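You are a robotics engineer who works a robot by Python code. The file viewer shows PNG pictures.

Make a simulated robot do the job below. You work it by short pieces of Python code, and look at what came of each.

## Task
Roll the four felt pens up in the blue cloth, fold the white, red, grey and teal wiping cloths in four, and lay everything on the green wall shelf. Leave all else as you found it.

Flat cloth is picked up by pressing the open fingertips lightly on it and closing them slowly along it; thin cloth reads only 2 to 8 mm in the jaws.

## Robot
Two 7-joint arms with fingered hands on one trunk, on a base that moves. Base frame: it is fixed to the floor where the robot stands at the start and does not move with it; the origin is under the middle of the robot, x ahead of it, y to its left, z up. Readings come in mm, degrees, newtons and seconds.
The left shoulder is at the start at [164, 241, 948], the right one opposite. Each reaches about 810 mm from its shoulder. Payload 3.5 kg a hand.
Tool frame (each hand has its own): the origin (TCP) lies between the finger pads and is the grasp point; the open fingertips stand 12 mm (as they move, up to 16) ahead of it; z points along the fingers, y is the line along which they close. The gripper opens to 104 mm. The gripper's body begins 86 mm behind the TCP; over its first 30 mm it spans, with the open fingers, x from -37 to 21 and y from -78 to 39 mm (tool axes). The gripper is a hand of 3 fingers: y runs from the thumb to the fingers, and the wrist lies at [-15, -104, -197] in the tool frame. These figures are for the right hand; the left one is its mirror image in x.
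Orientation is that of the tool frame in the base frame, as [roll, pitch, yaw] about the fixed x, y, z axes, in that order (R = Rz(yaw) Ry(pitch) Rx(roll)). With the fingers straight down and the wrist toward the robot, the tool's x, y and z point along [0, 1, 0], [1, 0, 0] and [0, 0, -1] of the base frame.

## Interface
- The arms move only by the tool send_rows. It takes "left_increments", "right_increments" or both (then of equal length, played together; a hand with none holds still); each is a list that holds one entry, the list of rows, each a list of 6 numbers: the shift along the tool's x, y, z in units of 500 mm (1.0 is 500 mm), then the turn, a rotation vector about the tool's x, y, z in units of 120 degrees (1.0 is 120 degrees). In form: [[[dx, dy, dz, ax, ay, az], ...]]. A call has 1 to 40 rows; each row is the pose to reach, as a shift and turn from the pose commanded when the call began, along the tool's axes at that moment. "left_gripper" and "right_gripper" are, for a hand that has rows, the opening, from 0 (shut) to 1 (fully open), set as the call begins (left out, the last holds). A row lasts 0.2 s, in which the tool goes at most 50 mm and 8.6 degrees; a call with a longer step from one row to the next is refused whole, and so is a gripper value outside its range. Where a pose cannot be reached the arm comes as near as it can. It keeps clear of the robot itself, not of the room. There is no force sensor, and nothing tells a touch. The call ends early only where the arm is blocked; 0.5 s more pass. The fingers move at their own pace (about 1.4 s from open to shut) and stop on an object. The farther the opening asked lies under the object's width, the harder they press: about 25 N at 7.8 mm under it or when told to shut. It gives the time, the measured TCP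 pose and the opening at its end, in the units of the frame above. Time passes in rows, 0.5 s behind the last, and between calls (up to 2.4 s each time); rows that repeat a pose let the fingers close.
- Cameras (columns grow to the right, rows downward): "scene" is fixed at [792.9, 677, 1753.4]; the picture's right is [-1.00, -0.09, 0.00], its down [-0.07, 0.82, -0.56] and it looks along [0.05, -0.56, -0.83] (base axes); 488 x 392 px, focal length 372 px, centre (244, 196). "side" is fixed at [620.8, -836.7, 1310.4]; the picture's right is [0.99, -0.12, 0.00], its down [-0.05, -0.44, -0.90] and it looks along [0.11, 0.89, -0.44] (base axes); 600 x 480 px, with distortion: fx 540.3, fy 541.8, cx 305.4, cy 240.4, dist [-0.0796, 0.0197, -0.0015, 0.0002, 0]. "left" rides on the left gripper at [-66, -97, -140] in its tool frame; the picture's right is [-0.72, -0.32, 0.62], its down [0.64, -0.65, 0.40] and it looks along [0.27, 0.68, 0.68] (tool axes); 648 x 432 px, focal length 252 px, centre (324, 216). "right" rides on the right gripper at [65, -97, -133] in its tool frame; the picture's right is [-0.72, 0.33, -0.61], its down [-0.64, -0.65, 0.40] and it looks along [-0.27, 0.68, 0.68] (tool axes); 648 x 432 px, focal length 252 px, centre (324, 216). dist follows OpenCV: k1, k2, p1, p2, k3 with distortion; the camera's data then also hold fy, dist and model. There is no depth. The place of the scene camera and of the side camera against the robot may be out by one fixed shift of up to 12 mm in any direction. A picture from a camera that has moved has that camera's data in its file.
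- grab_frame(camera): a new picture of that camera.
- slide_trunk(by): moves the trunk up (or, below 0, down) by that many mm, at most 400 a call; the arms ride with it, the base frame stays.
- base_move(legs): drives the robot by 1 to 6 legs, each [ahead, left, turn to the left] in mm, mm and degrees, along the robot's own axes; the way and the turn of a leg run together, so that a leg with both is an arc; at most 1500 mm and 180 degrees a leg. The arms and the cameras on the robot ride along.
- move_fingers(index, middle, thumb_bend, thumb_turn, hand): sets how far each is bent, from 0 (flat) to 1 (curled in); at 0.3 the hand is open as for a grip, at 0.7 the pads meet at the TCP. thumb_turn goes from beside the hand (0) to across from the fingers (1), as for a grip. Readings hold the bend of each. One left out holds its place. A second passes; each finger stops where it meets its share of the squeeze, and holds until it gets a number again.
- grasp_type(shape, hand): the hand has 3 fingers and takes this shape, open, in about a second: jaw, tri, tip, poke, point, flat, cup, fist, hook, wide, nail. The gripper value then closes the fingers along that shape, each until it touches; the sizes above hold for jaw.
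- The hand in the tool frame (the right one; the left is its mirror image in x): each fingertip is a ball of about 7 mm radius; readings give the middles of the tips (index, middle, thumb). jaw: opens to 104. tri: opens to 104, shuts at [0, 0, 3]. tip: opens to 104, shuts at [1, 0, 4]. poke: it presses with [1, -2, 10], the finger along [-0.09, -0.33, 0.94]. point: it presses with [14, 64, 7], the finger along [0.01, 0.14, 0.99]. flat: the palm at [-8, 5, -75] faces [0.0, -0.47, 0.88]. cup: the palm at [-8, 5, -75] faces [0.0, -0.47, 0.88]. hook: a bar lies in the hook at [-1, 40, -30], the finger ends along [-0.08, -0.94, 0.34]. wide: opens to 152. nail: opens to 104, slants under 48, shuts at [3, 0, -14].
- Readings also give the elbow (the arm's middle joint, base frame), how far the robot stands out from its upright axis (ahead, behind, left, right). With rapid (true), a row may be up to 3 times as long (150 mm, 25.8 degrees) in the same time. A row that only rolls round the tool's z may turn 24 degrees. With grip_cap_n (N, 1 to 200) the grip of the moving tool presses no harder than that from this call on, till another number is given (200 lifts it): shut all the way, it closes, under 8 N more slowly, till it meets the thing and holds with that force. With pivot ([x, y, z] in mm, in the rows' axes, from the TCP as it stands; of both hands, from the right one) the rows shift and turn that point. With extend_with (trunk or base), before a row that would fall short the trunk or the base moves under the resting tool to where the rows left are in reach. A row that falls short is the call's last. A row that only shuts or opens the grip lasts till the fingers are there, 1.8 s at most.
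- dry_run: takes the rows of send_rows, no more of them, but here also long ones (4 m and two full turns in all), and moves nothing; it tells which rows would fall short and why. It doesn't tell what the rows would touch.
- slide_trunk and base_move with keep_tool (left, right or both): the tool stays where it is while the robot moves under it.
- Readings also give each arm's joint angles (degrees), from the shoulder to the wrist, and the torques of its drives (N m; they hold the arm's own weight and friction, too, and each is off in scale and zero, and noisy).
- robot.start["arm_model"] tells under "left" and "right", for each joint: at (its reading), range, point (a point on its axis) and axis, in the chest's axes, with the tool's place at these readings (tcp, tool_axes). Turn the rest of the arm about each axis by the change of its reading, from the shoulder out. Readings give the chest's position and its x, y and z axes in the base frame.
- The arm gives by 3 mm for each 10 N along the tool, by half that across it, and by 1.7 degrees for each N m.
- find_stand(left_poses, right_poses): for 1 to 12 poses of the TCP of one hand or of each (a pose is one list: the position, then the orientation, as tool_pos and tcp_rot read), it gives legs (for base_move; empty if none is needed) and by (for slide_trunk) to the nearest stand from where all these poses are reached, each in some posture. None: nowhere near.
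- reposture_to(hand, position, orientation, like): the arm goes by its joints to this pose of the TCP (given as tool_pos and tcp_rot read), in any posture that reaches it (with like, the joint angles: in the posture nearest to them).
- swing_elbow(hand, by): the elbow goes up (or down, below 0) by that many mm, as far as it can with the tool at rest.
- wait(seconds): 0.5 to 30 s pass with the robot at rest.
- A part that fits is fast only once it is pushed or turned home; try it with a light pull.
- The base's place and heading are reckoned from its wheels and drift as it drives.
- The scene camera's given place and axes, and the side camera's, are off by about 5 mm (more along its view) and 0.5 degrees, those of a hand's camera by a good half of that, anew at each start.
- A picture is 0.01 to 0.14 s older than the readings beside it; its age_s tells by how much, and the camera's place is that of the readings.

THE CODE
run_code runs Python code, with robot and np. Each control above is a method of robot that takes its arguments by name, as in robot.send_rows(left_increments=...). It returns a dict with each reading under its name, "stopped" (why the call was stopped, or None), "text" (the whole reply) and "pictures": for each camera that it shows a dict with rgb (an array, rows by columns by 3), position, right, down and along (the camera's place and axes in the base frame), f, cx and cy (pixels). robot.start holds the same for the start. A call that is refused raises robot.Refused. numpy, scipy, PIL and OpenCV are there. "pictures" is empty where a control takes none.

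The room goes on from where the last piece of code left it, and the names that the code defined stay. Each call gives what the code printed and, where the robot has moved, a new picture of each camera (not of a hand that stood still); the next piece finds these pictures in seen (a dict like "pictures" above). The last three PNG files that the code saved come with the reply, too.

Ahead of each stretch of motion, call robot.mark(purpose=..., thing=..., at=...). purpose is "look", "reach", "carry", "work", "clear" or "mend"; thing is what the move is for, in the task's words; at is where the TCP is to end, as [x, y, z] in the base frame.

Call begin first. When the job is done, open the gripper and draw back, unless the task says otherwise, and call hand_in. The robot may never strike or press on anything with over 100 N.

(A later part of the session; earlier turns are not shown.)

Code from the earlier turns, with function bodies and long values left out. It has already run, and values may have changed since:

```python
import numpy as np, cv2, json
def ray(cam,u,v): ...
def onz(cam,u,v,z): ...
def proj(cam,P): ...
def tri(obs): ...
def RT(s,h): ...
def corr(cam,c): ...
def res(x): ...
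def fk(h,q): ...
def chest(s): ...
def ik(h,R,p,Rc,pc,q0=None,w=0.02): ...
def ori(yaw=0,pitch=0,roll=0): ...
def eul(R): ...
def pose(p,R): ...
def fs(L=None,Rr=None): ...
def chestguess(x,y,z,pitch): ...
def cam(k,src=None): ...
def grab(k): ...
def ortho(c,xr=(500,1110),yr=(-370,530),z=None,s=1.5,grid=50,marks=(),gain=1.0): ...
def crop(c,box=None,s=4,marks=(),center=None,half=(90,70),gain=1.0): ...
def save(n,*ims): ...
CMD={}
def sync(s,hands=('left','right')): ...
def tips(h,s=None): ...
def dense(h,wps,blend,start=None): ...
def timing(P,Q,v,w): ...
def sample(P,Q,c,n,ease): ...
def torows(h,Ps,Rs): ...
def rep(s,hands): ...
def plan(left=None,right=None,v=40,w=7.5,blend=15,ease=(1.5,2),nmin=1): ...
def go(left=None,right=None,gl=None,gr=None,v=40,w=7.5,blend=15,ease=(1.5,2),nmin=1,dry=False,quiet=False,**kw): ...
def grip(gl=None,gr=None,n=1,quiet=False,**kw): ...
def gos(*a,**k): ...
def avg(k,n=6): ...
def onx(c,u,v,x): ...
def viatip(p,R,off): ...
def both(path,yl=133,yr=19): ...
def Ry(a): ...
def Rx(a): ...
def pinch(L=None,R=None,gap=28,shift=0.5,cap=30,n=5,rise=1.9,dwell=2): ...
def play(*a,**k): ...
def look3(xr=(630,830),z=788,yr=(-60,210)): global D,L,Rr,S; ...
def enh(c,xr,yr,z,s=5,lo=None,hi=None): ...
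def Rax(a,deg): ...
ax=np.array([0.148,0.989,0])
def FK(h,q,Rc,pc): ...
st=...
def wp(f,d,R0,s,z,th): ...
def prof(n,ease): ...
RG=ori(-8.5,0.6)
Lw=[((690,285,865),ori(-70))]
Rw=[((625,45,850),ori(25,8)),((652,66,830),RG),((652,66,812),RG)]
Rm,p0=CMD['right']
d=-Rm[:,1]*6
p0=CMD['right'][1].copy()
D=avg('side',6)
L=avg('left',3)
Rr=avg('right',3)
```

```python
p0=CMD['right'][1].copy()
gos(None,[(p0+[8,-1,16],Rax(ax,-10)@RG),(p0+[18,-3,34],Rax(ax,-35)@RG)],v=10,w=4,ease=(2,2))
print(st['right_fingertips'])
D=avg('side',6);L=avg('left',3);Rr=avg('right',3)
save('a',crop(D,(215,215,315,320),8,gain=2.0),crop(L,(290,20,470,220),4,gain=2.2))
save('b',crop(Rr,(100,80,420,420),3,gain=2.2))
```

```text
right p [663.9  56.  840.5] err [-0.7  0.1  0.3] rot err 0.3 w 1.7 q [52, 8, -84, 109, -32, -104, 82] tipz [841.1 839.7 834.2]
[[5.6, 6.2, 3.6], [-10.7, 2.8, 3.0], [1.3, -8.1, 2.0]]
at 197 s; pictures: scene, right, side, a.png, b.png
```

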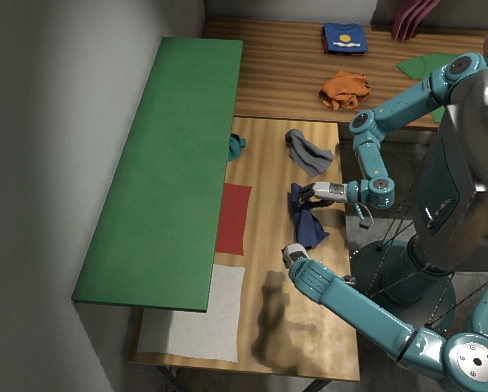

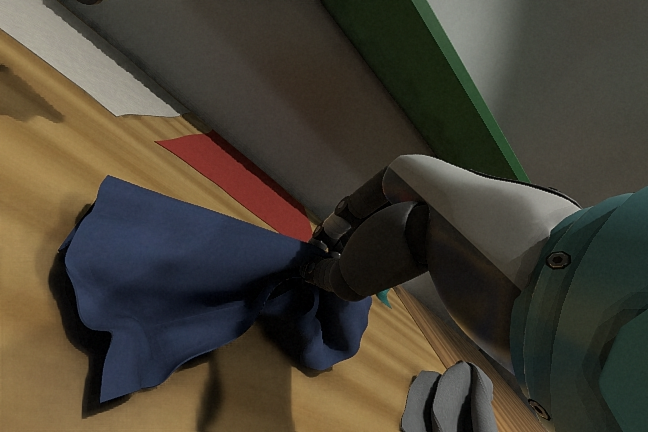

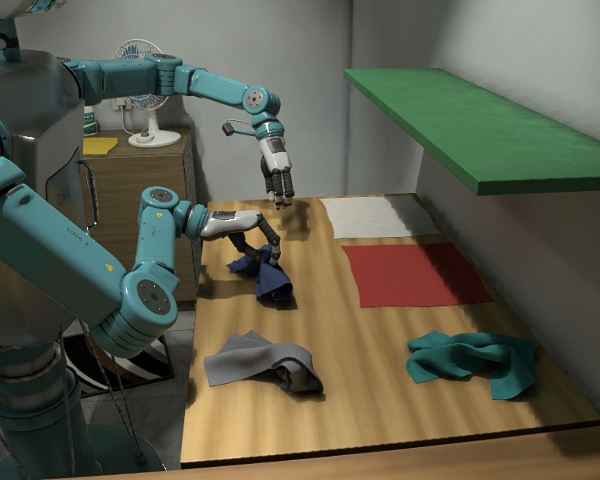

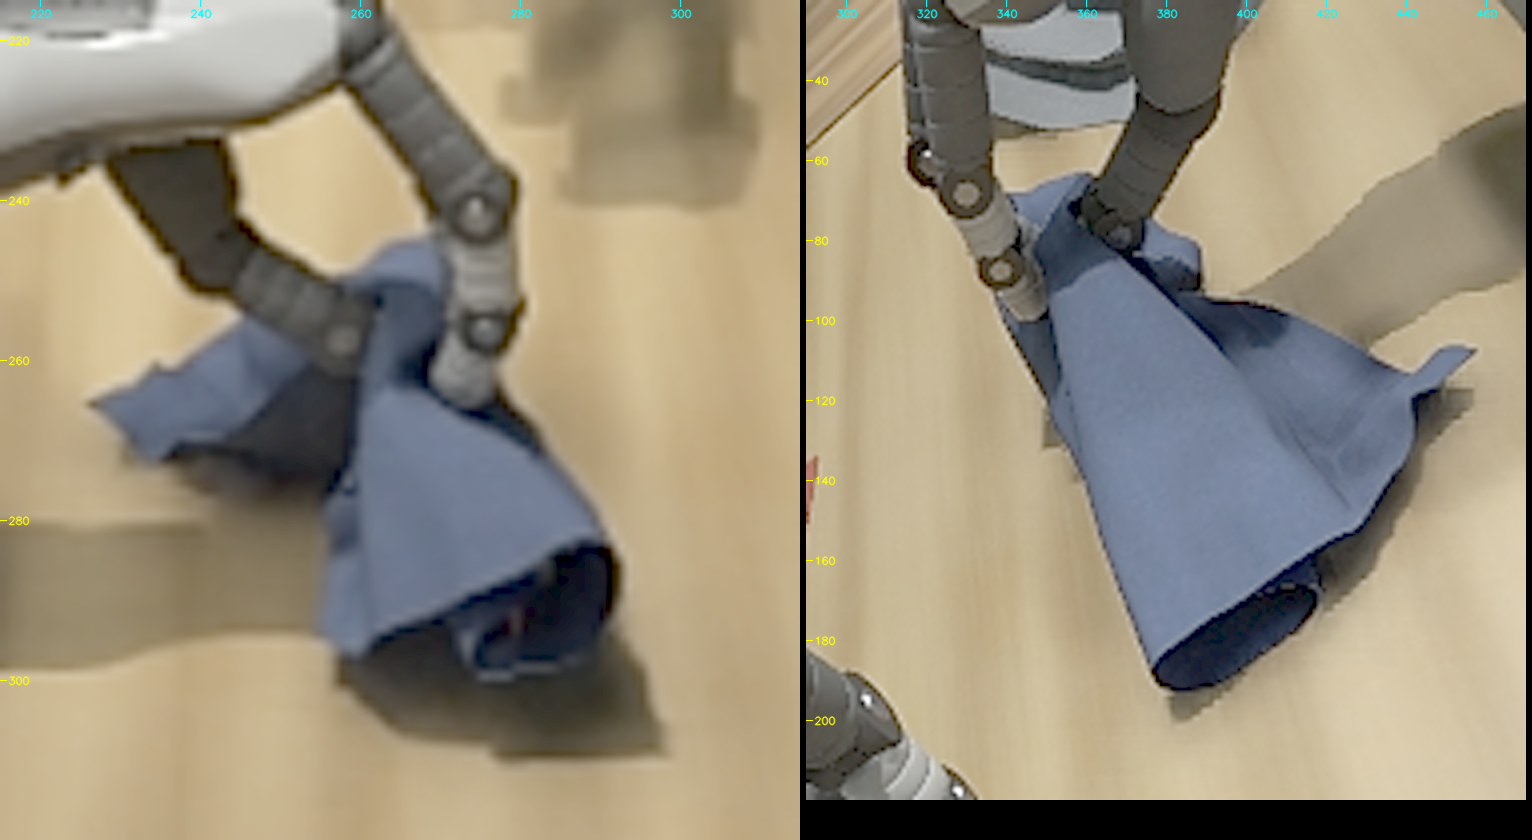

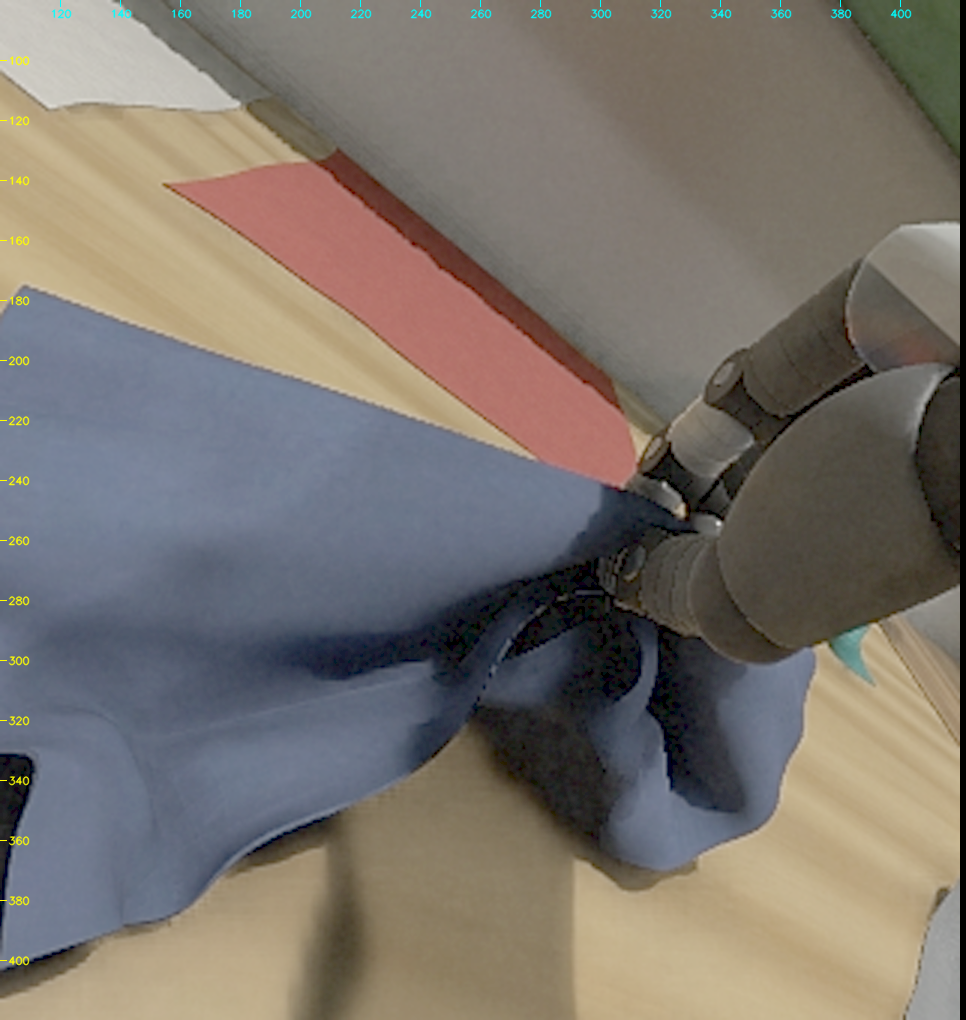

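```python
robot.mark(purpose='mend',thing='blue cloth roll',at=[660,57,808])
gos(None,[((662,57,822),Rax(ax,-12)@RG),((660,57,808),RG)],v=10,w=4,ease=(2,2))
grip(gr=60)
gos(None,[((660,55,835),RG),((655,-15,850),ori(30))],v=22)
look3(xr=(560,760))
save('c',crop(D,(215,235,315,320),8,gain=2.0),crop(L,(310,30,470,220),4,gain=2.2))
```

```text
right p [660.7  57.3 813.4] err [0.7 0.3 5.4] rot err 0.4 w 1.7 q [52, 5, -63, 104, 4, -105, 70] tipz [809.5 812.3 811.3]
right p [659.8  56.5 807.7] err [-0.2 -0.5 -0.3] rot err 0.2 w 61.3 q [52, 5, -63, 103, 4, -105, 71] tipz [803.9 803.7 805.2]
right p [654.7 -15.  849.9] err [-0.3 -0.  -0.1] rot err 0.2 w 60.8 q [54, 28, -54, 120, 34, -86, 36] tipz [845.8 845.7 847.6]
at 203 s; pictures: scene, right, side, a.png, b.png, c.png
```

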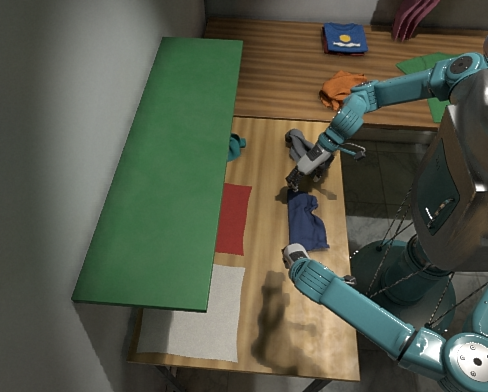

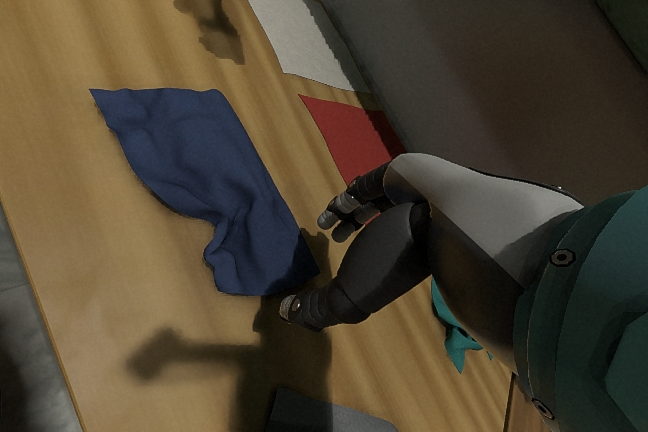

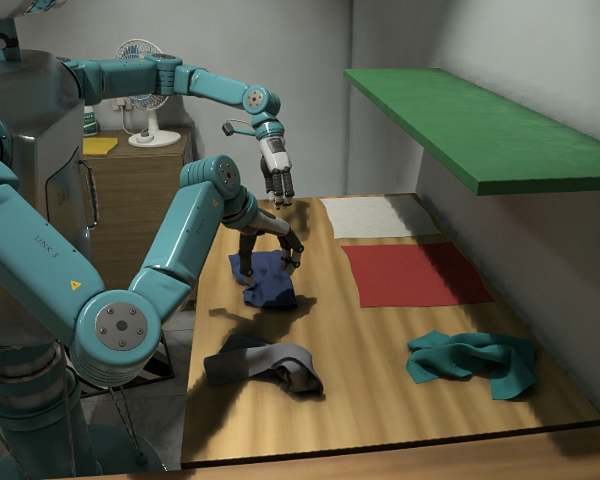

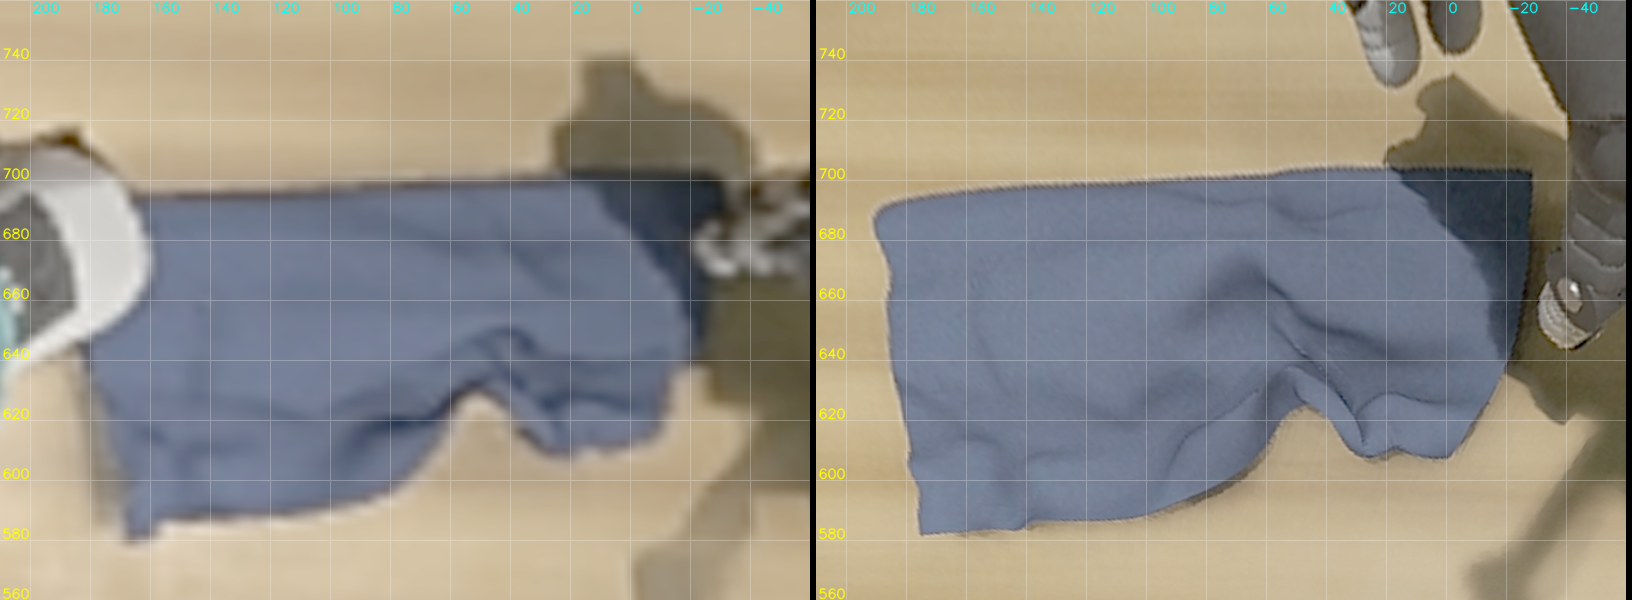

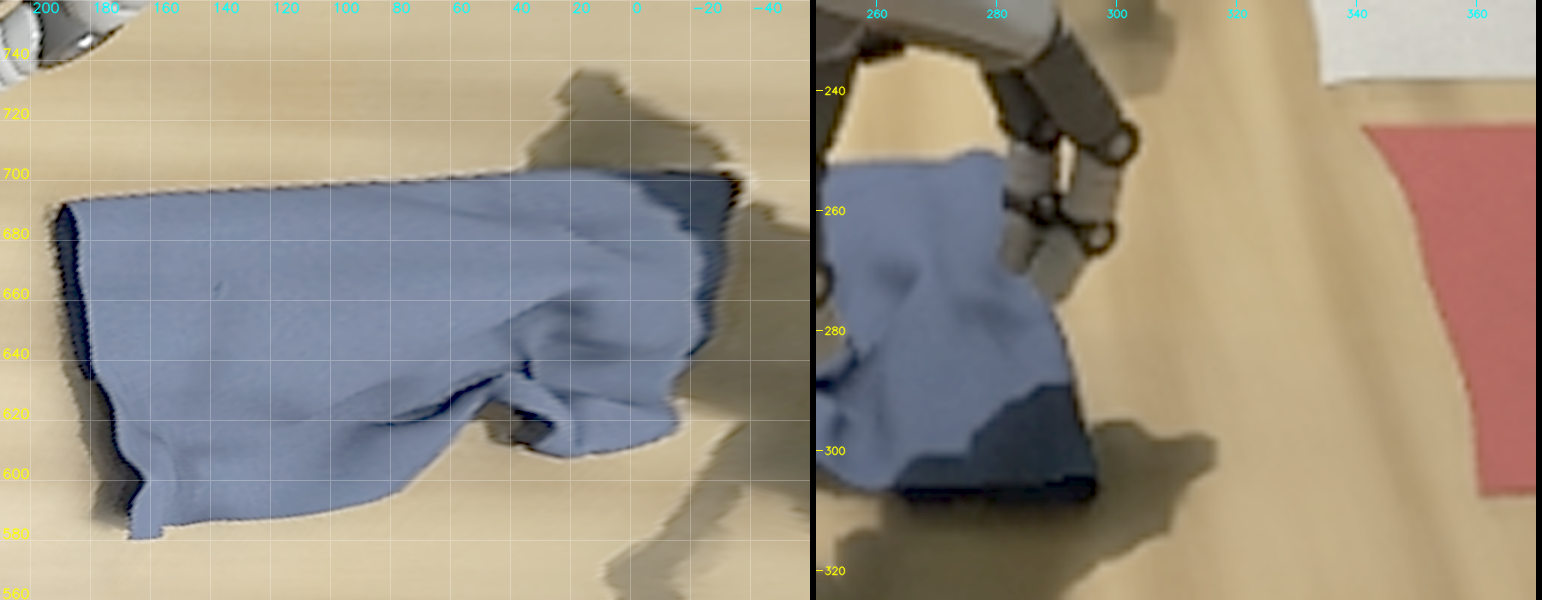

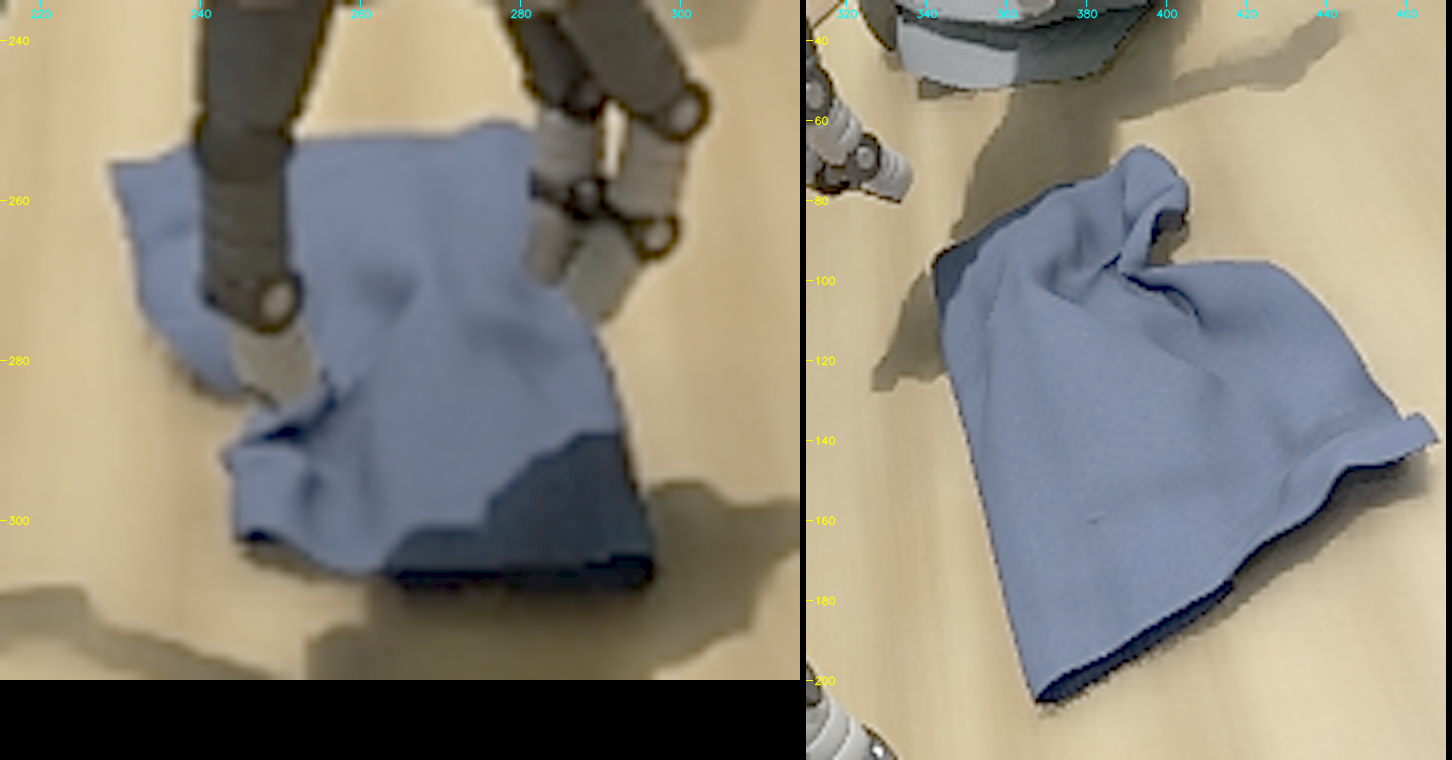

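```python
robot.mark(purpose='reach',thing='blue cloth roll',at=[668,79,793])
RL=ori(-15,0.7); RR=ori(-8,0.7)
Lw=[((668,185,830),ori(-25)),((664,171,812),RL),((664,171,801),RL)]
Rw=[((672,-14,828),ori(0)),((673,-13,812),RR),((673,-13,800),RR)]
gos(Lw,Rw,gl=28,gr=28,v=30,blend=8,ease=(1.5,3))
look3(xr=(560,760))
print(tips('left'),tips('right'))
```

```text
left p [664.1 171.5 801.1] err [0.1 0.5 0.1] rot err 0.2 w 29.1 q [85, 43, -99, 119, 33, -65, 76] tipz [797.3 797.1 798. ]
right p [672.6 -13.2 803.8] err [-0.4 -0.2  3.8] rot err 0.4 w 26.9 q [49, 16, -58, 111, 7, -101, 66] tipz [800.1 800.2 800. ]
[[683.1 161.1 797.3]
 [687.4 176.3 797.1]
 [643.3 177.3 798. ]] [[694.3 -10.4 800.1]
 [692.  -27.2 800.2]
 [650.3 -10.  800. ]]
at 206 s; pictures: scene, right, left, side, a.png, b.png
```

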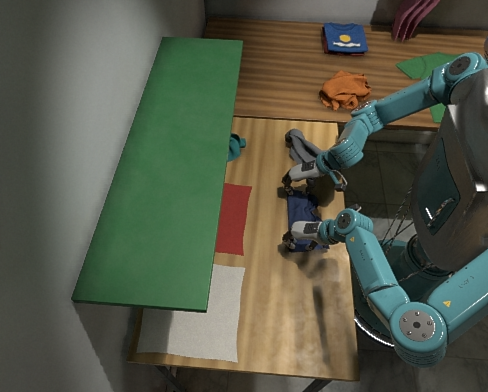

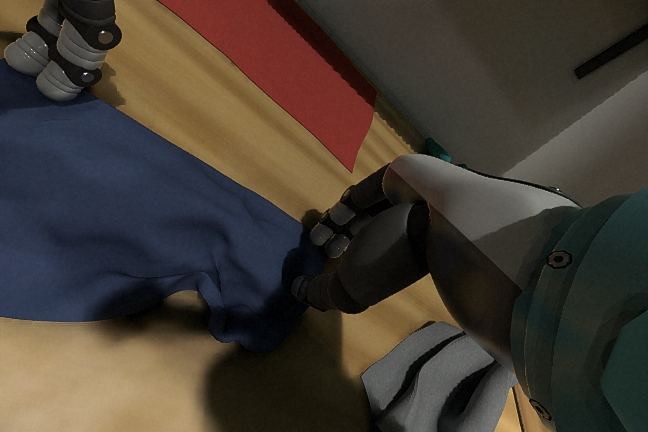

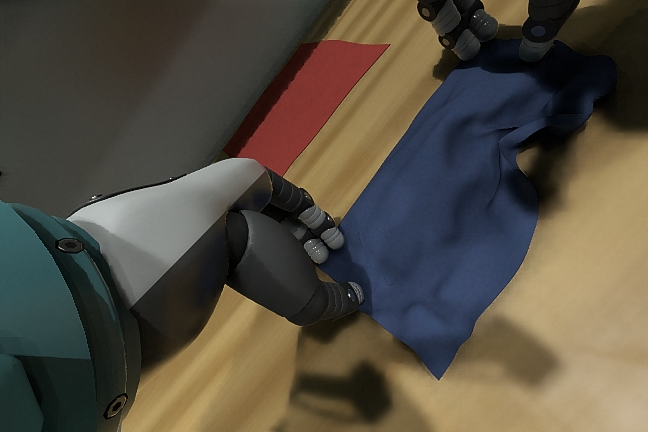

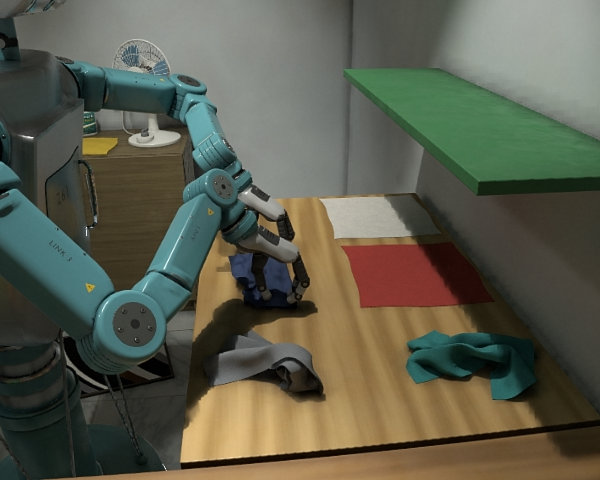

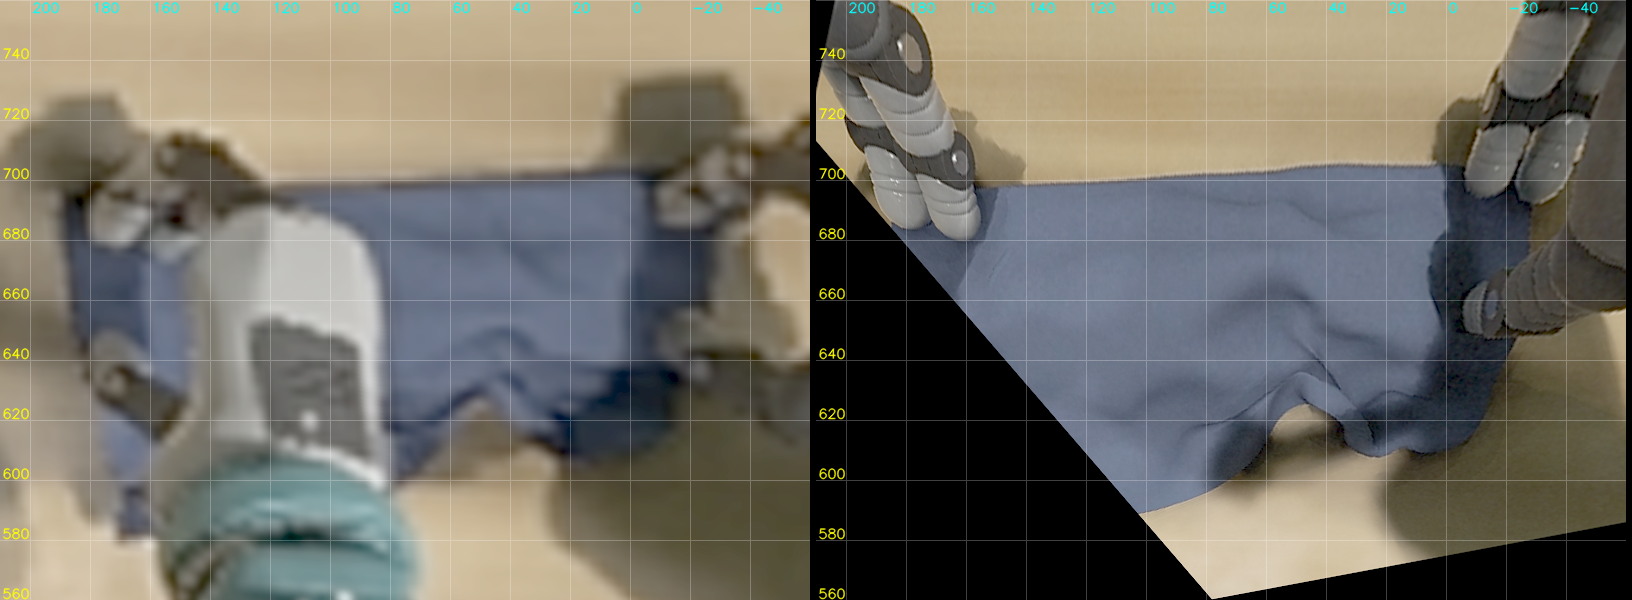

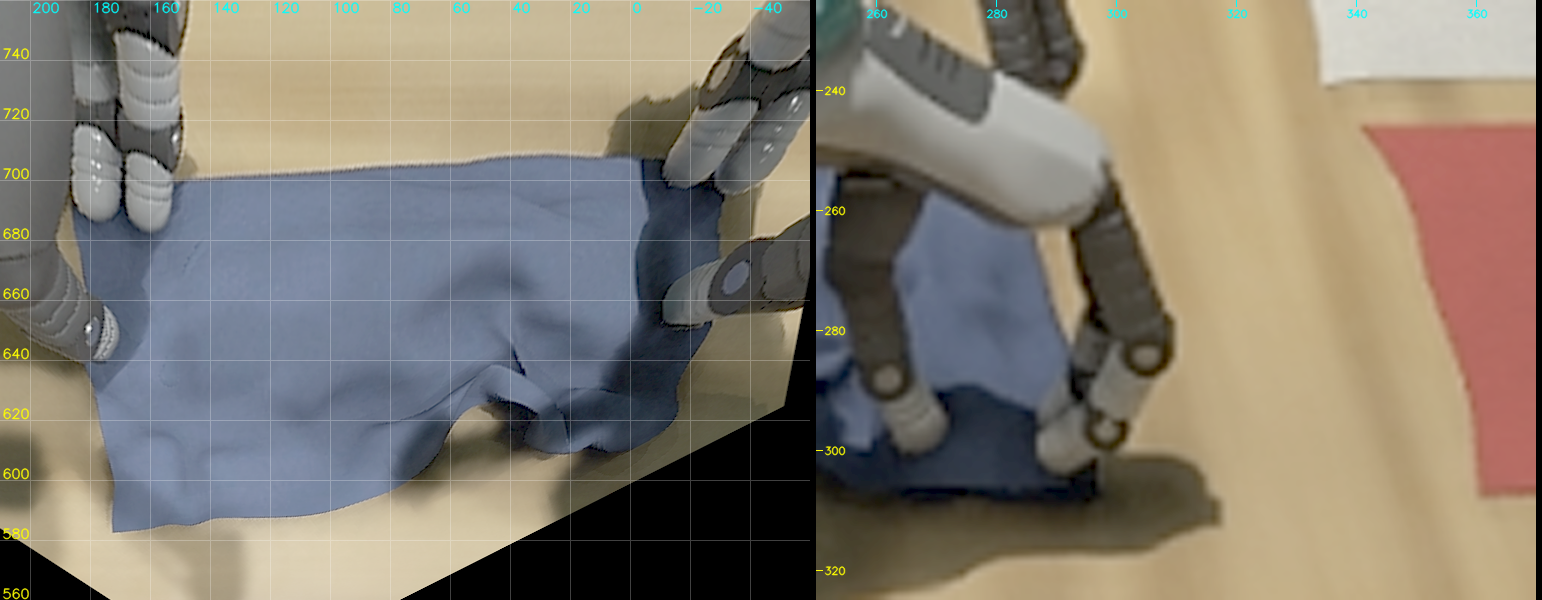

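```python
print(st['right_fingertips'],st['right_bend'],st['right_joint torques'],st['left_fingertips'],st['left_bend'])
D=avg('side',14);Rr=avg('right',10);L=avg('left',10)
save('a',crop(D,(240,280,310,315),14,gain=2.8))
save('b',crop(Rr,(180,180,380,360),5,gain=3.0),crop(L,(420,0,630,150),4,gain=3.0))
```

```text
[[5.8, 21.1, 3.9], [-11.2, 21.1, 3.7], [0.0, -22.6, 3.6]] [0.6, 0.59, 0.6, 1.0] [7.38, 0.4, 2.95, 2.17, -0.08, 0.01, -0.02] [[-5.2, 21.0, 4.0], [10.6, 21.3, 4.2], [0.3, -21.6, 2.9]] [0.59, 0.59, 0.59, 1.0]
at 206 s; pictures: a.png, b.png
```

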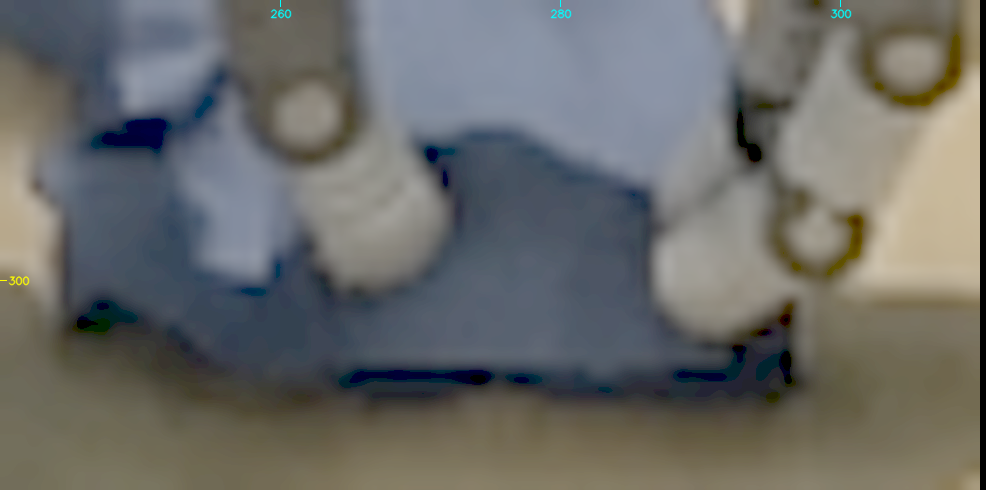

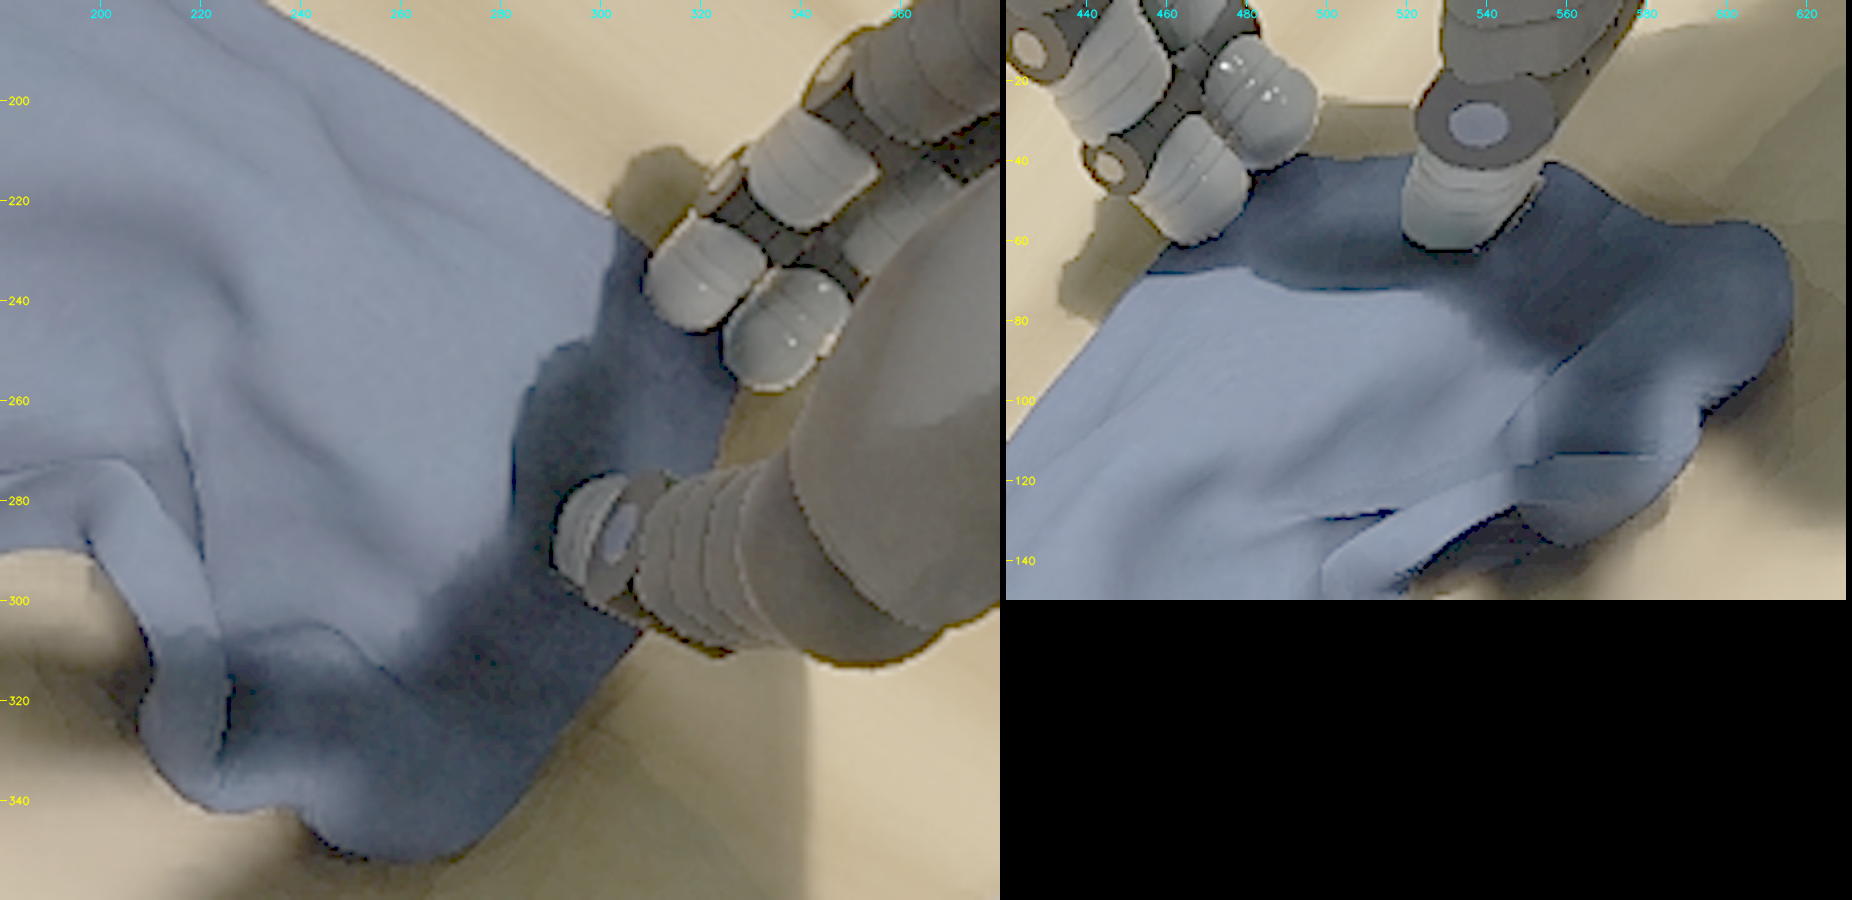

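```python
def enh2(c,xr,yr,z,s=4,pl=(30,99)):
    im=np.array(ortho(c,xr,yr,z=z,s=s,grid=0,gain=1.0)).astype(float)
    b=cv2.GaussianBlur(im[...,2],(0,0),2); m=(im[...,2]>im[...,0]+8)
    lo_,hi_=np.percentile(b[m],pl)
    g=np.clip((b-lo_)/(hi_-lo_),0,1)*255
    out=np.ascontiguousarray(np.where(m[...,None],np.stack([g]*3,-1),im).astype(np.uint8))
    for y in range(int(np.ceil(yr[0]/20))*20,yr[1]+1,20): cv2.putText(out,str(y),(int((yr[1]-y)*s)-8,12),0,.45,(0,255,255),1); cv2.line(out,(int((yr[1]-y)*s),14),(int((yr[1]-y)*s),24),(0,255,255),1)
    for x in range(int(np.ceil(xr[0]/20))*20,xr[1]+1,20): cv2.putText(out,str(x),(0,int((xr[1]-x)*s)+4),0,.45,(255,255,0),1)
    return out
import cv2
S=avg('scene',12)
save('a',enh2(L,(570,720),(-40,200),794,6))
save('b',enh2(Rr,(570,720),(-40,200),794,6))
```

```text
at 206 s; pictures: a.png, b.png
```

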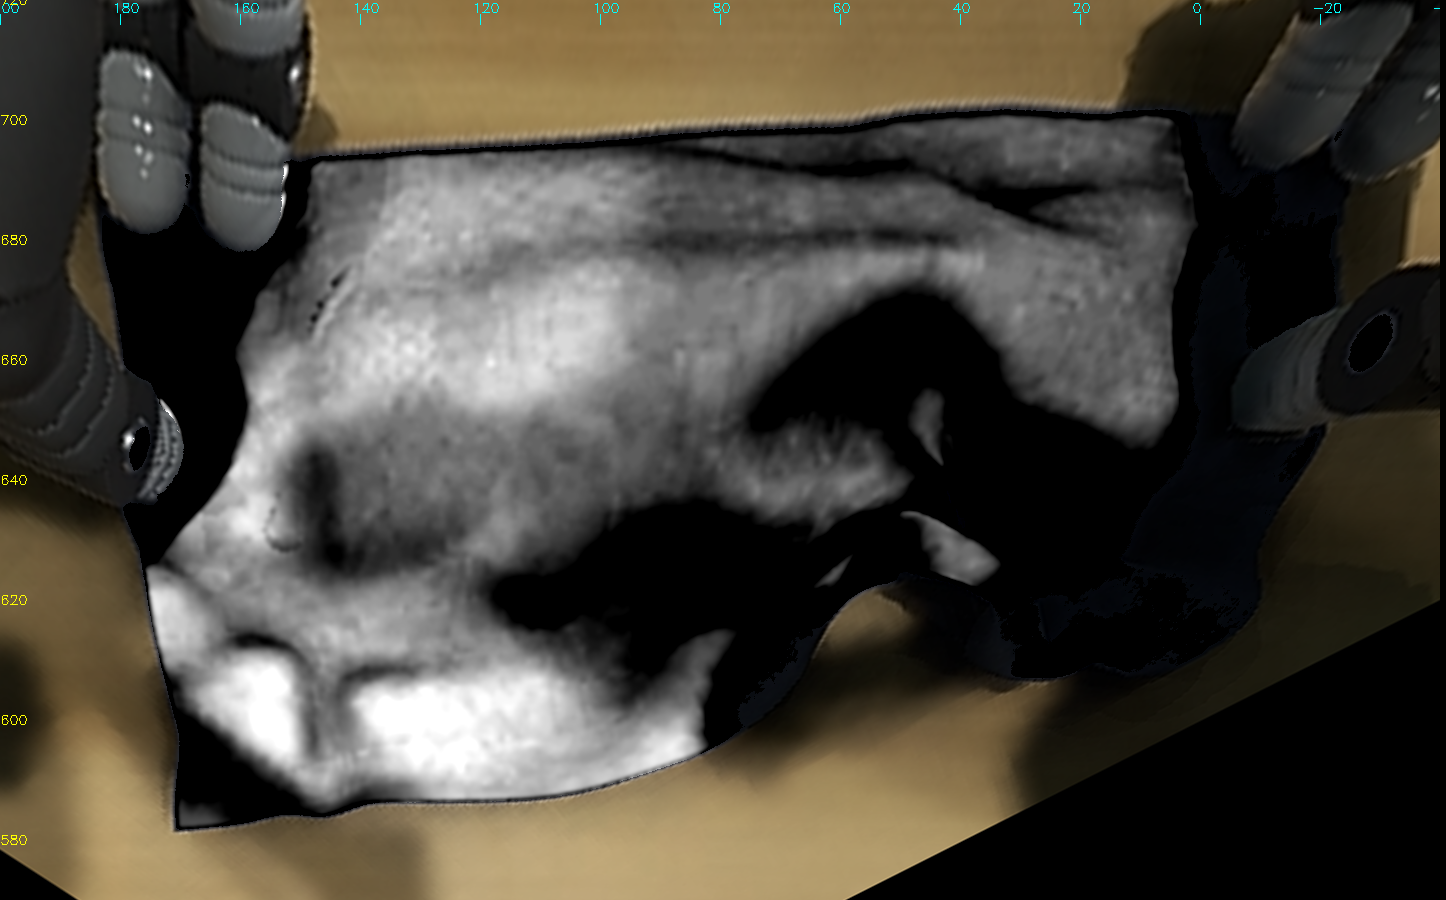

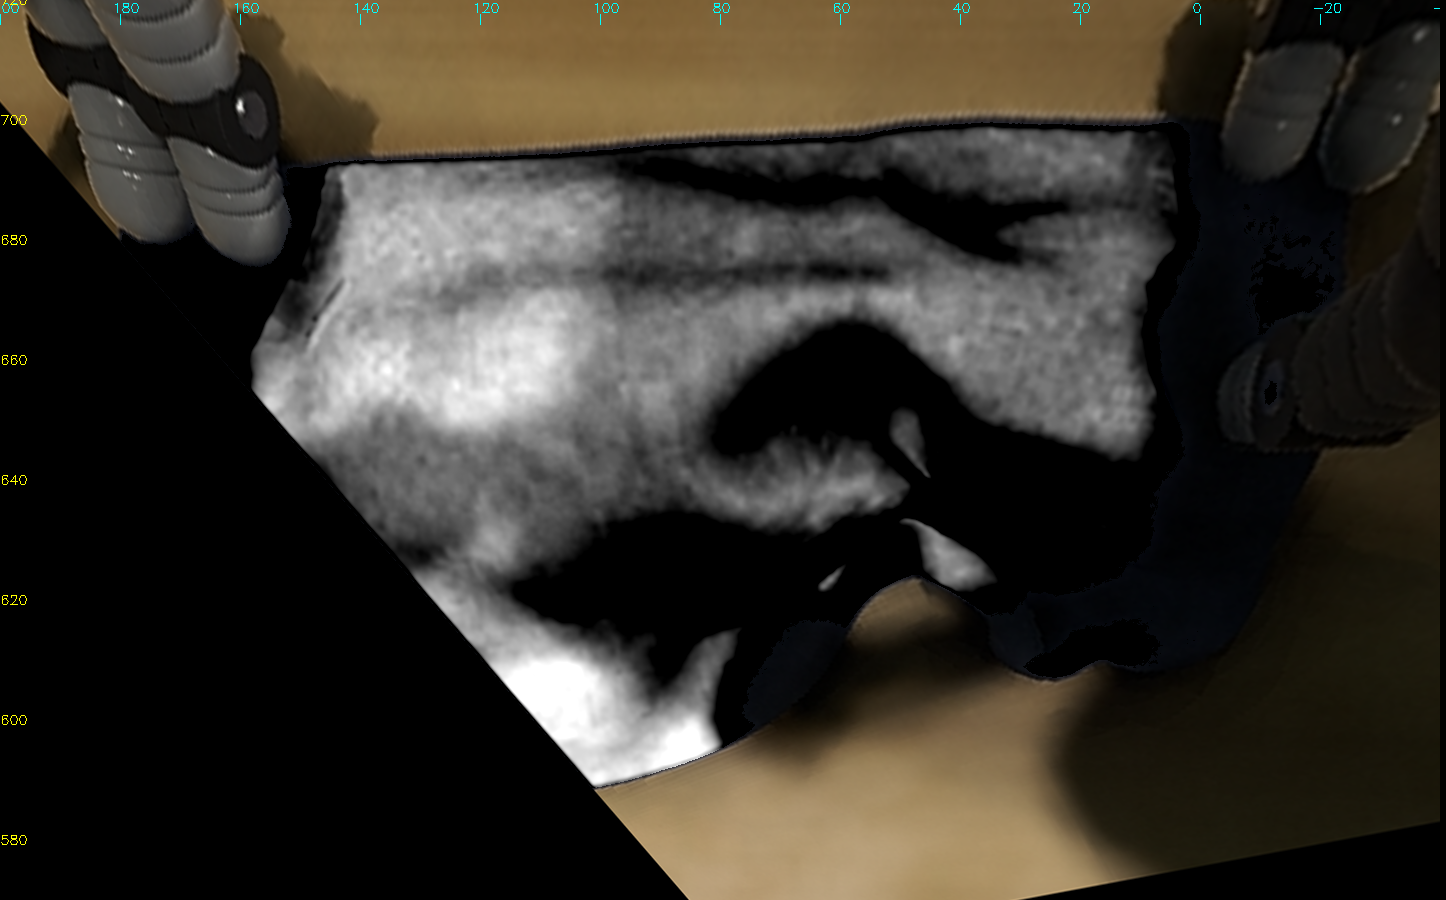

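```python
RR=ori(-8,0.7)
go(None,[((674,-14,806),RR),((676,-20,805),RR),((676,-20,799),RR)],v=5,blend=1.5)
print(tips('right'),st['right_fingertips'])
D=avg('side',10);Rr=avg('right',6);L=avg('left',6)
save('a',crop(D,(240,280,310,315),14,gain=2.8))
save('b',crop(Rr,(180,180,380,360),5,gain=3.0),crop(L,(420,0,630,150),4,gain=3.0))
```

```text
right p [675.9 -20.2 798.6] err [-0.1 -0.2 -0.4] rot err 0.3 w 22.4 q [48, 18, -57, 110, 7, -100, 65] tipz [796.  795.4 795.6]
[[692.8 -16.5 796. ]
 [690.7 -32.3 795.4]
 [658.2 -18.4 795.6]] [[6.0, 16.2, 2.8], [-10.0, 16.3, 3.3], [-0.7, -17.8, 2.8]]
at 207 s; pictures: scene, right, side, a.png, b.png
```

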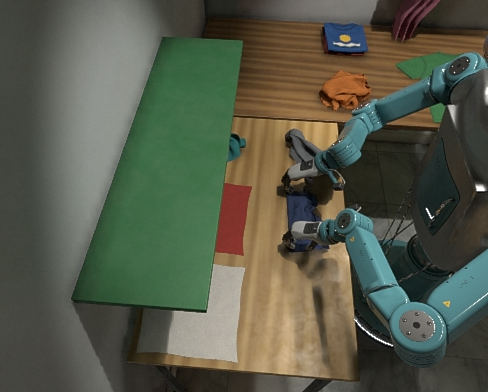

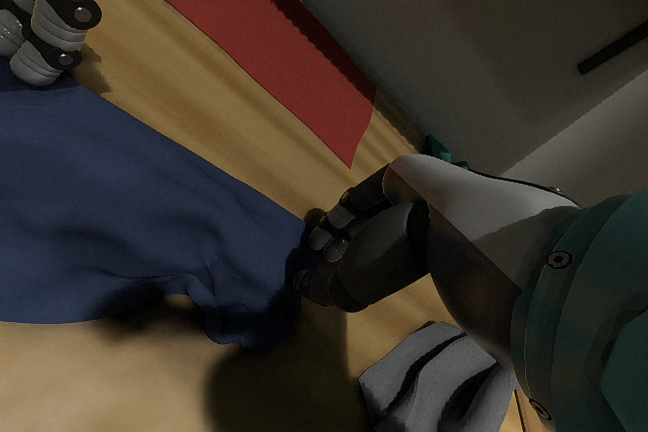

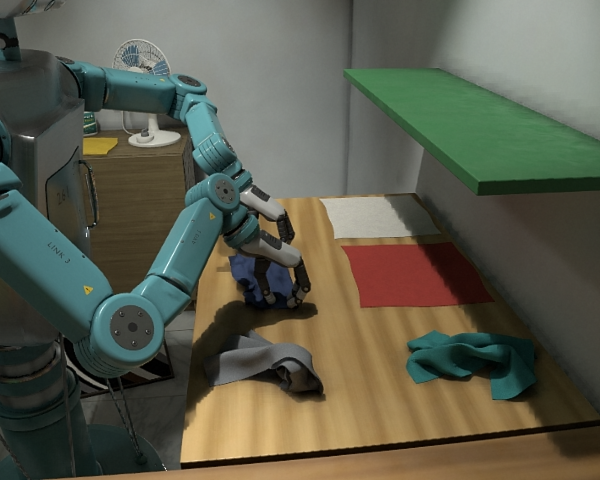

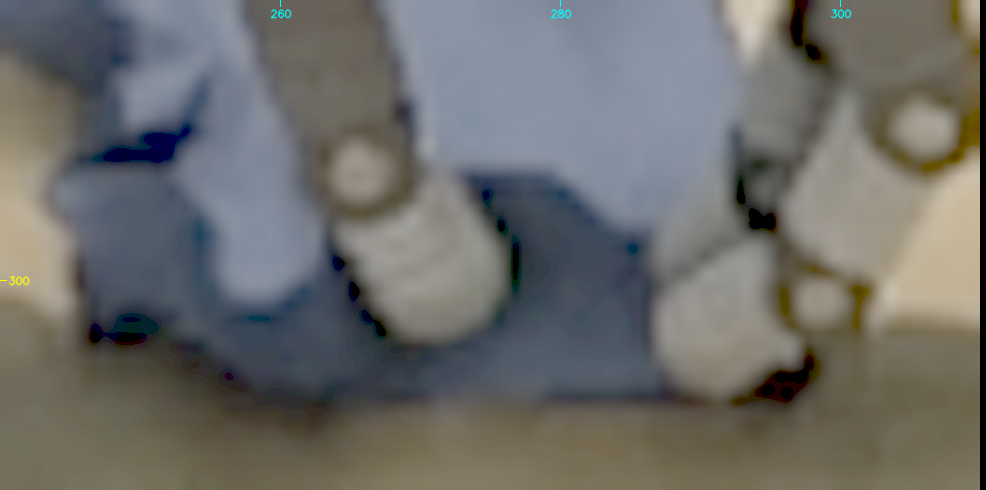

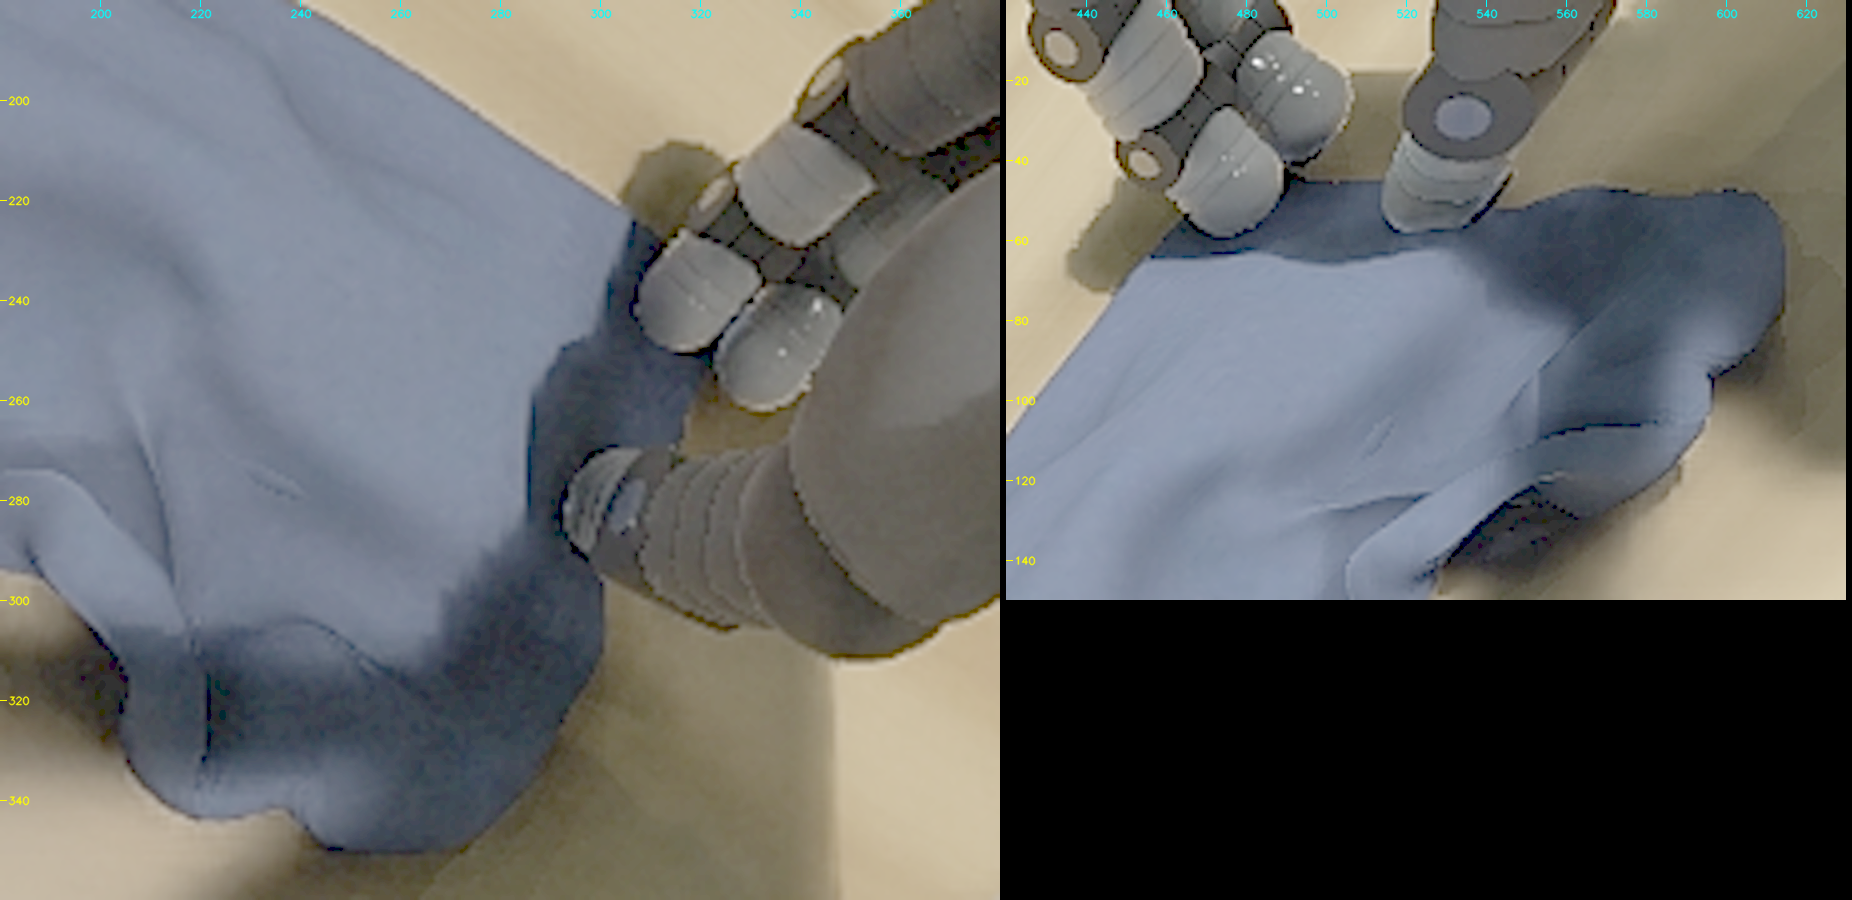

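```python
mk=[tuple(t) for t in tips('right')]
save('a',ortho(Rr,(600,720),(-50,30),z=784,s=7,grid=10,gain=3,marks=mk),ortho(L,(600,720),(-50,30),z=784,s=7,grid=10,gain=3,marks=mk),ortho(D,(600,720),(-50,30),z=783,s=7,grid=10,gain=3,marks=mk))
```

```text
at 207 s; pictures: a.png
```

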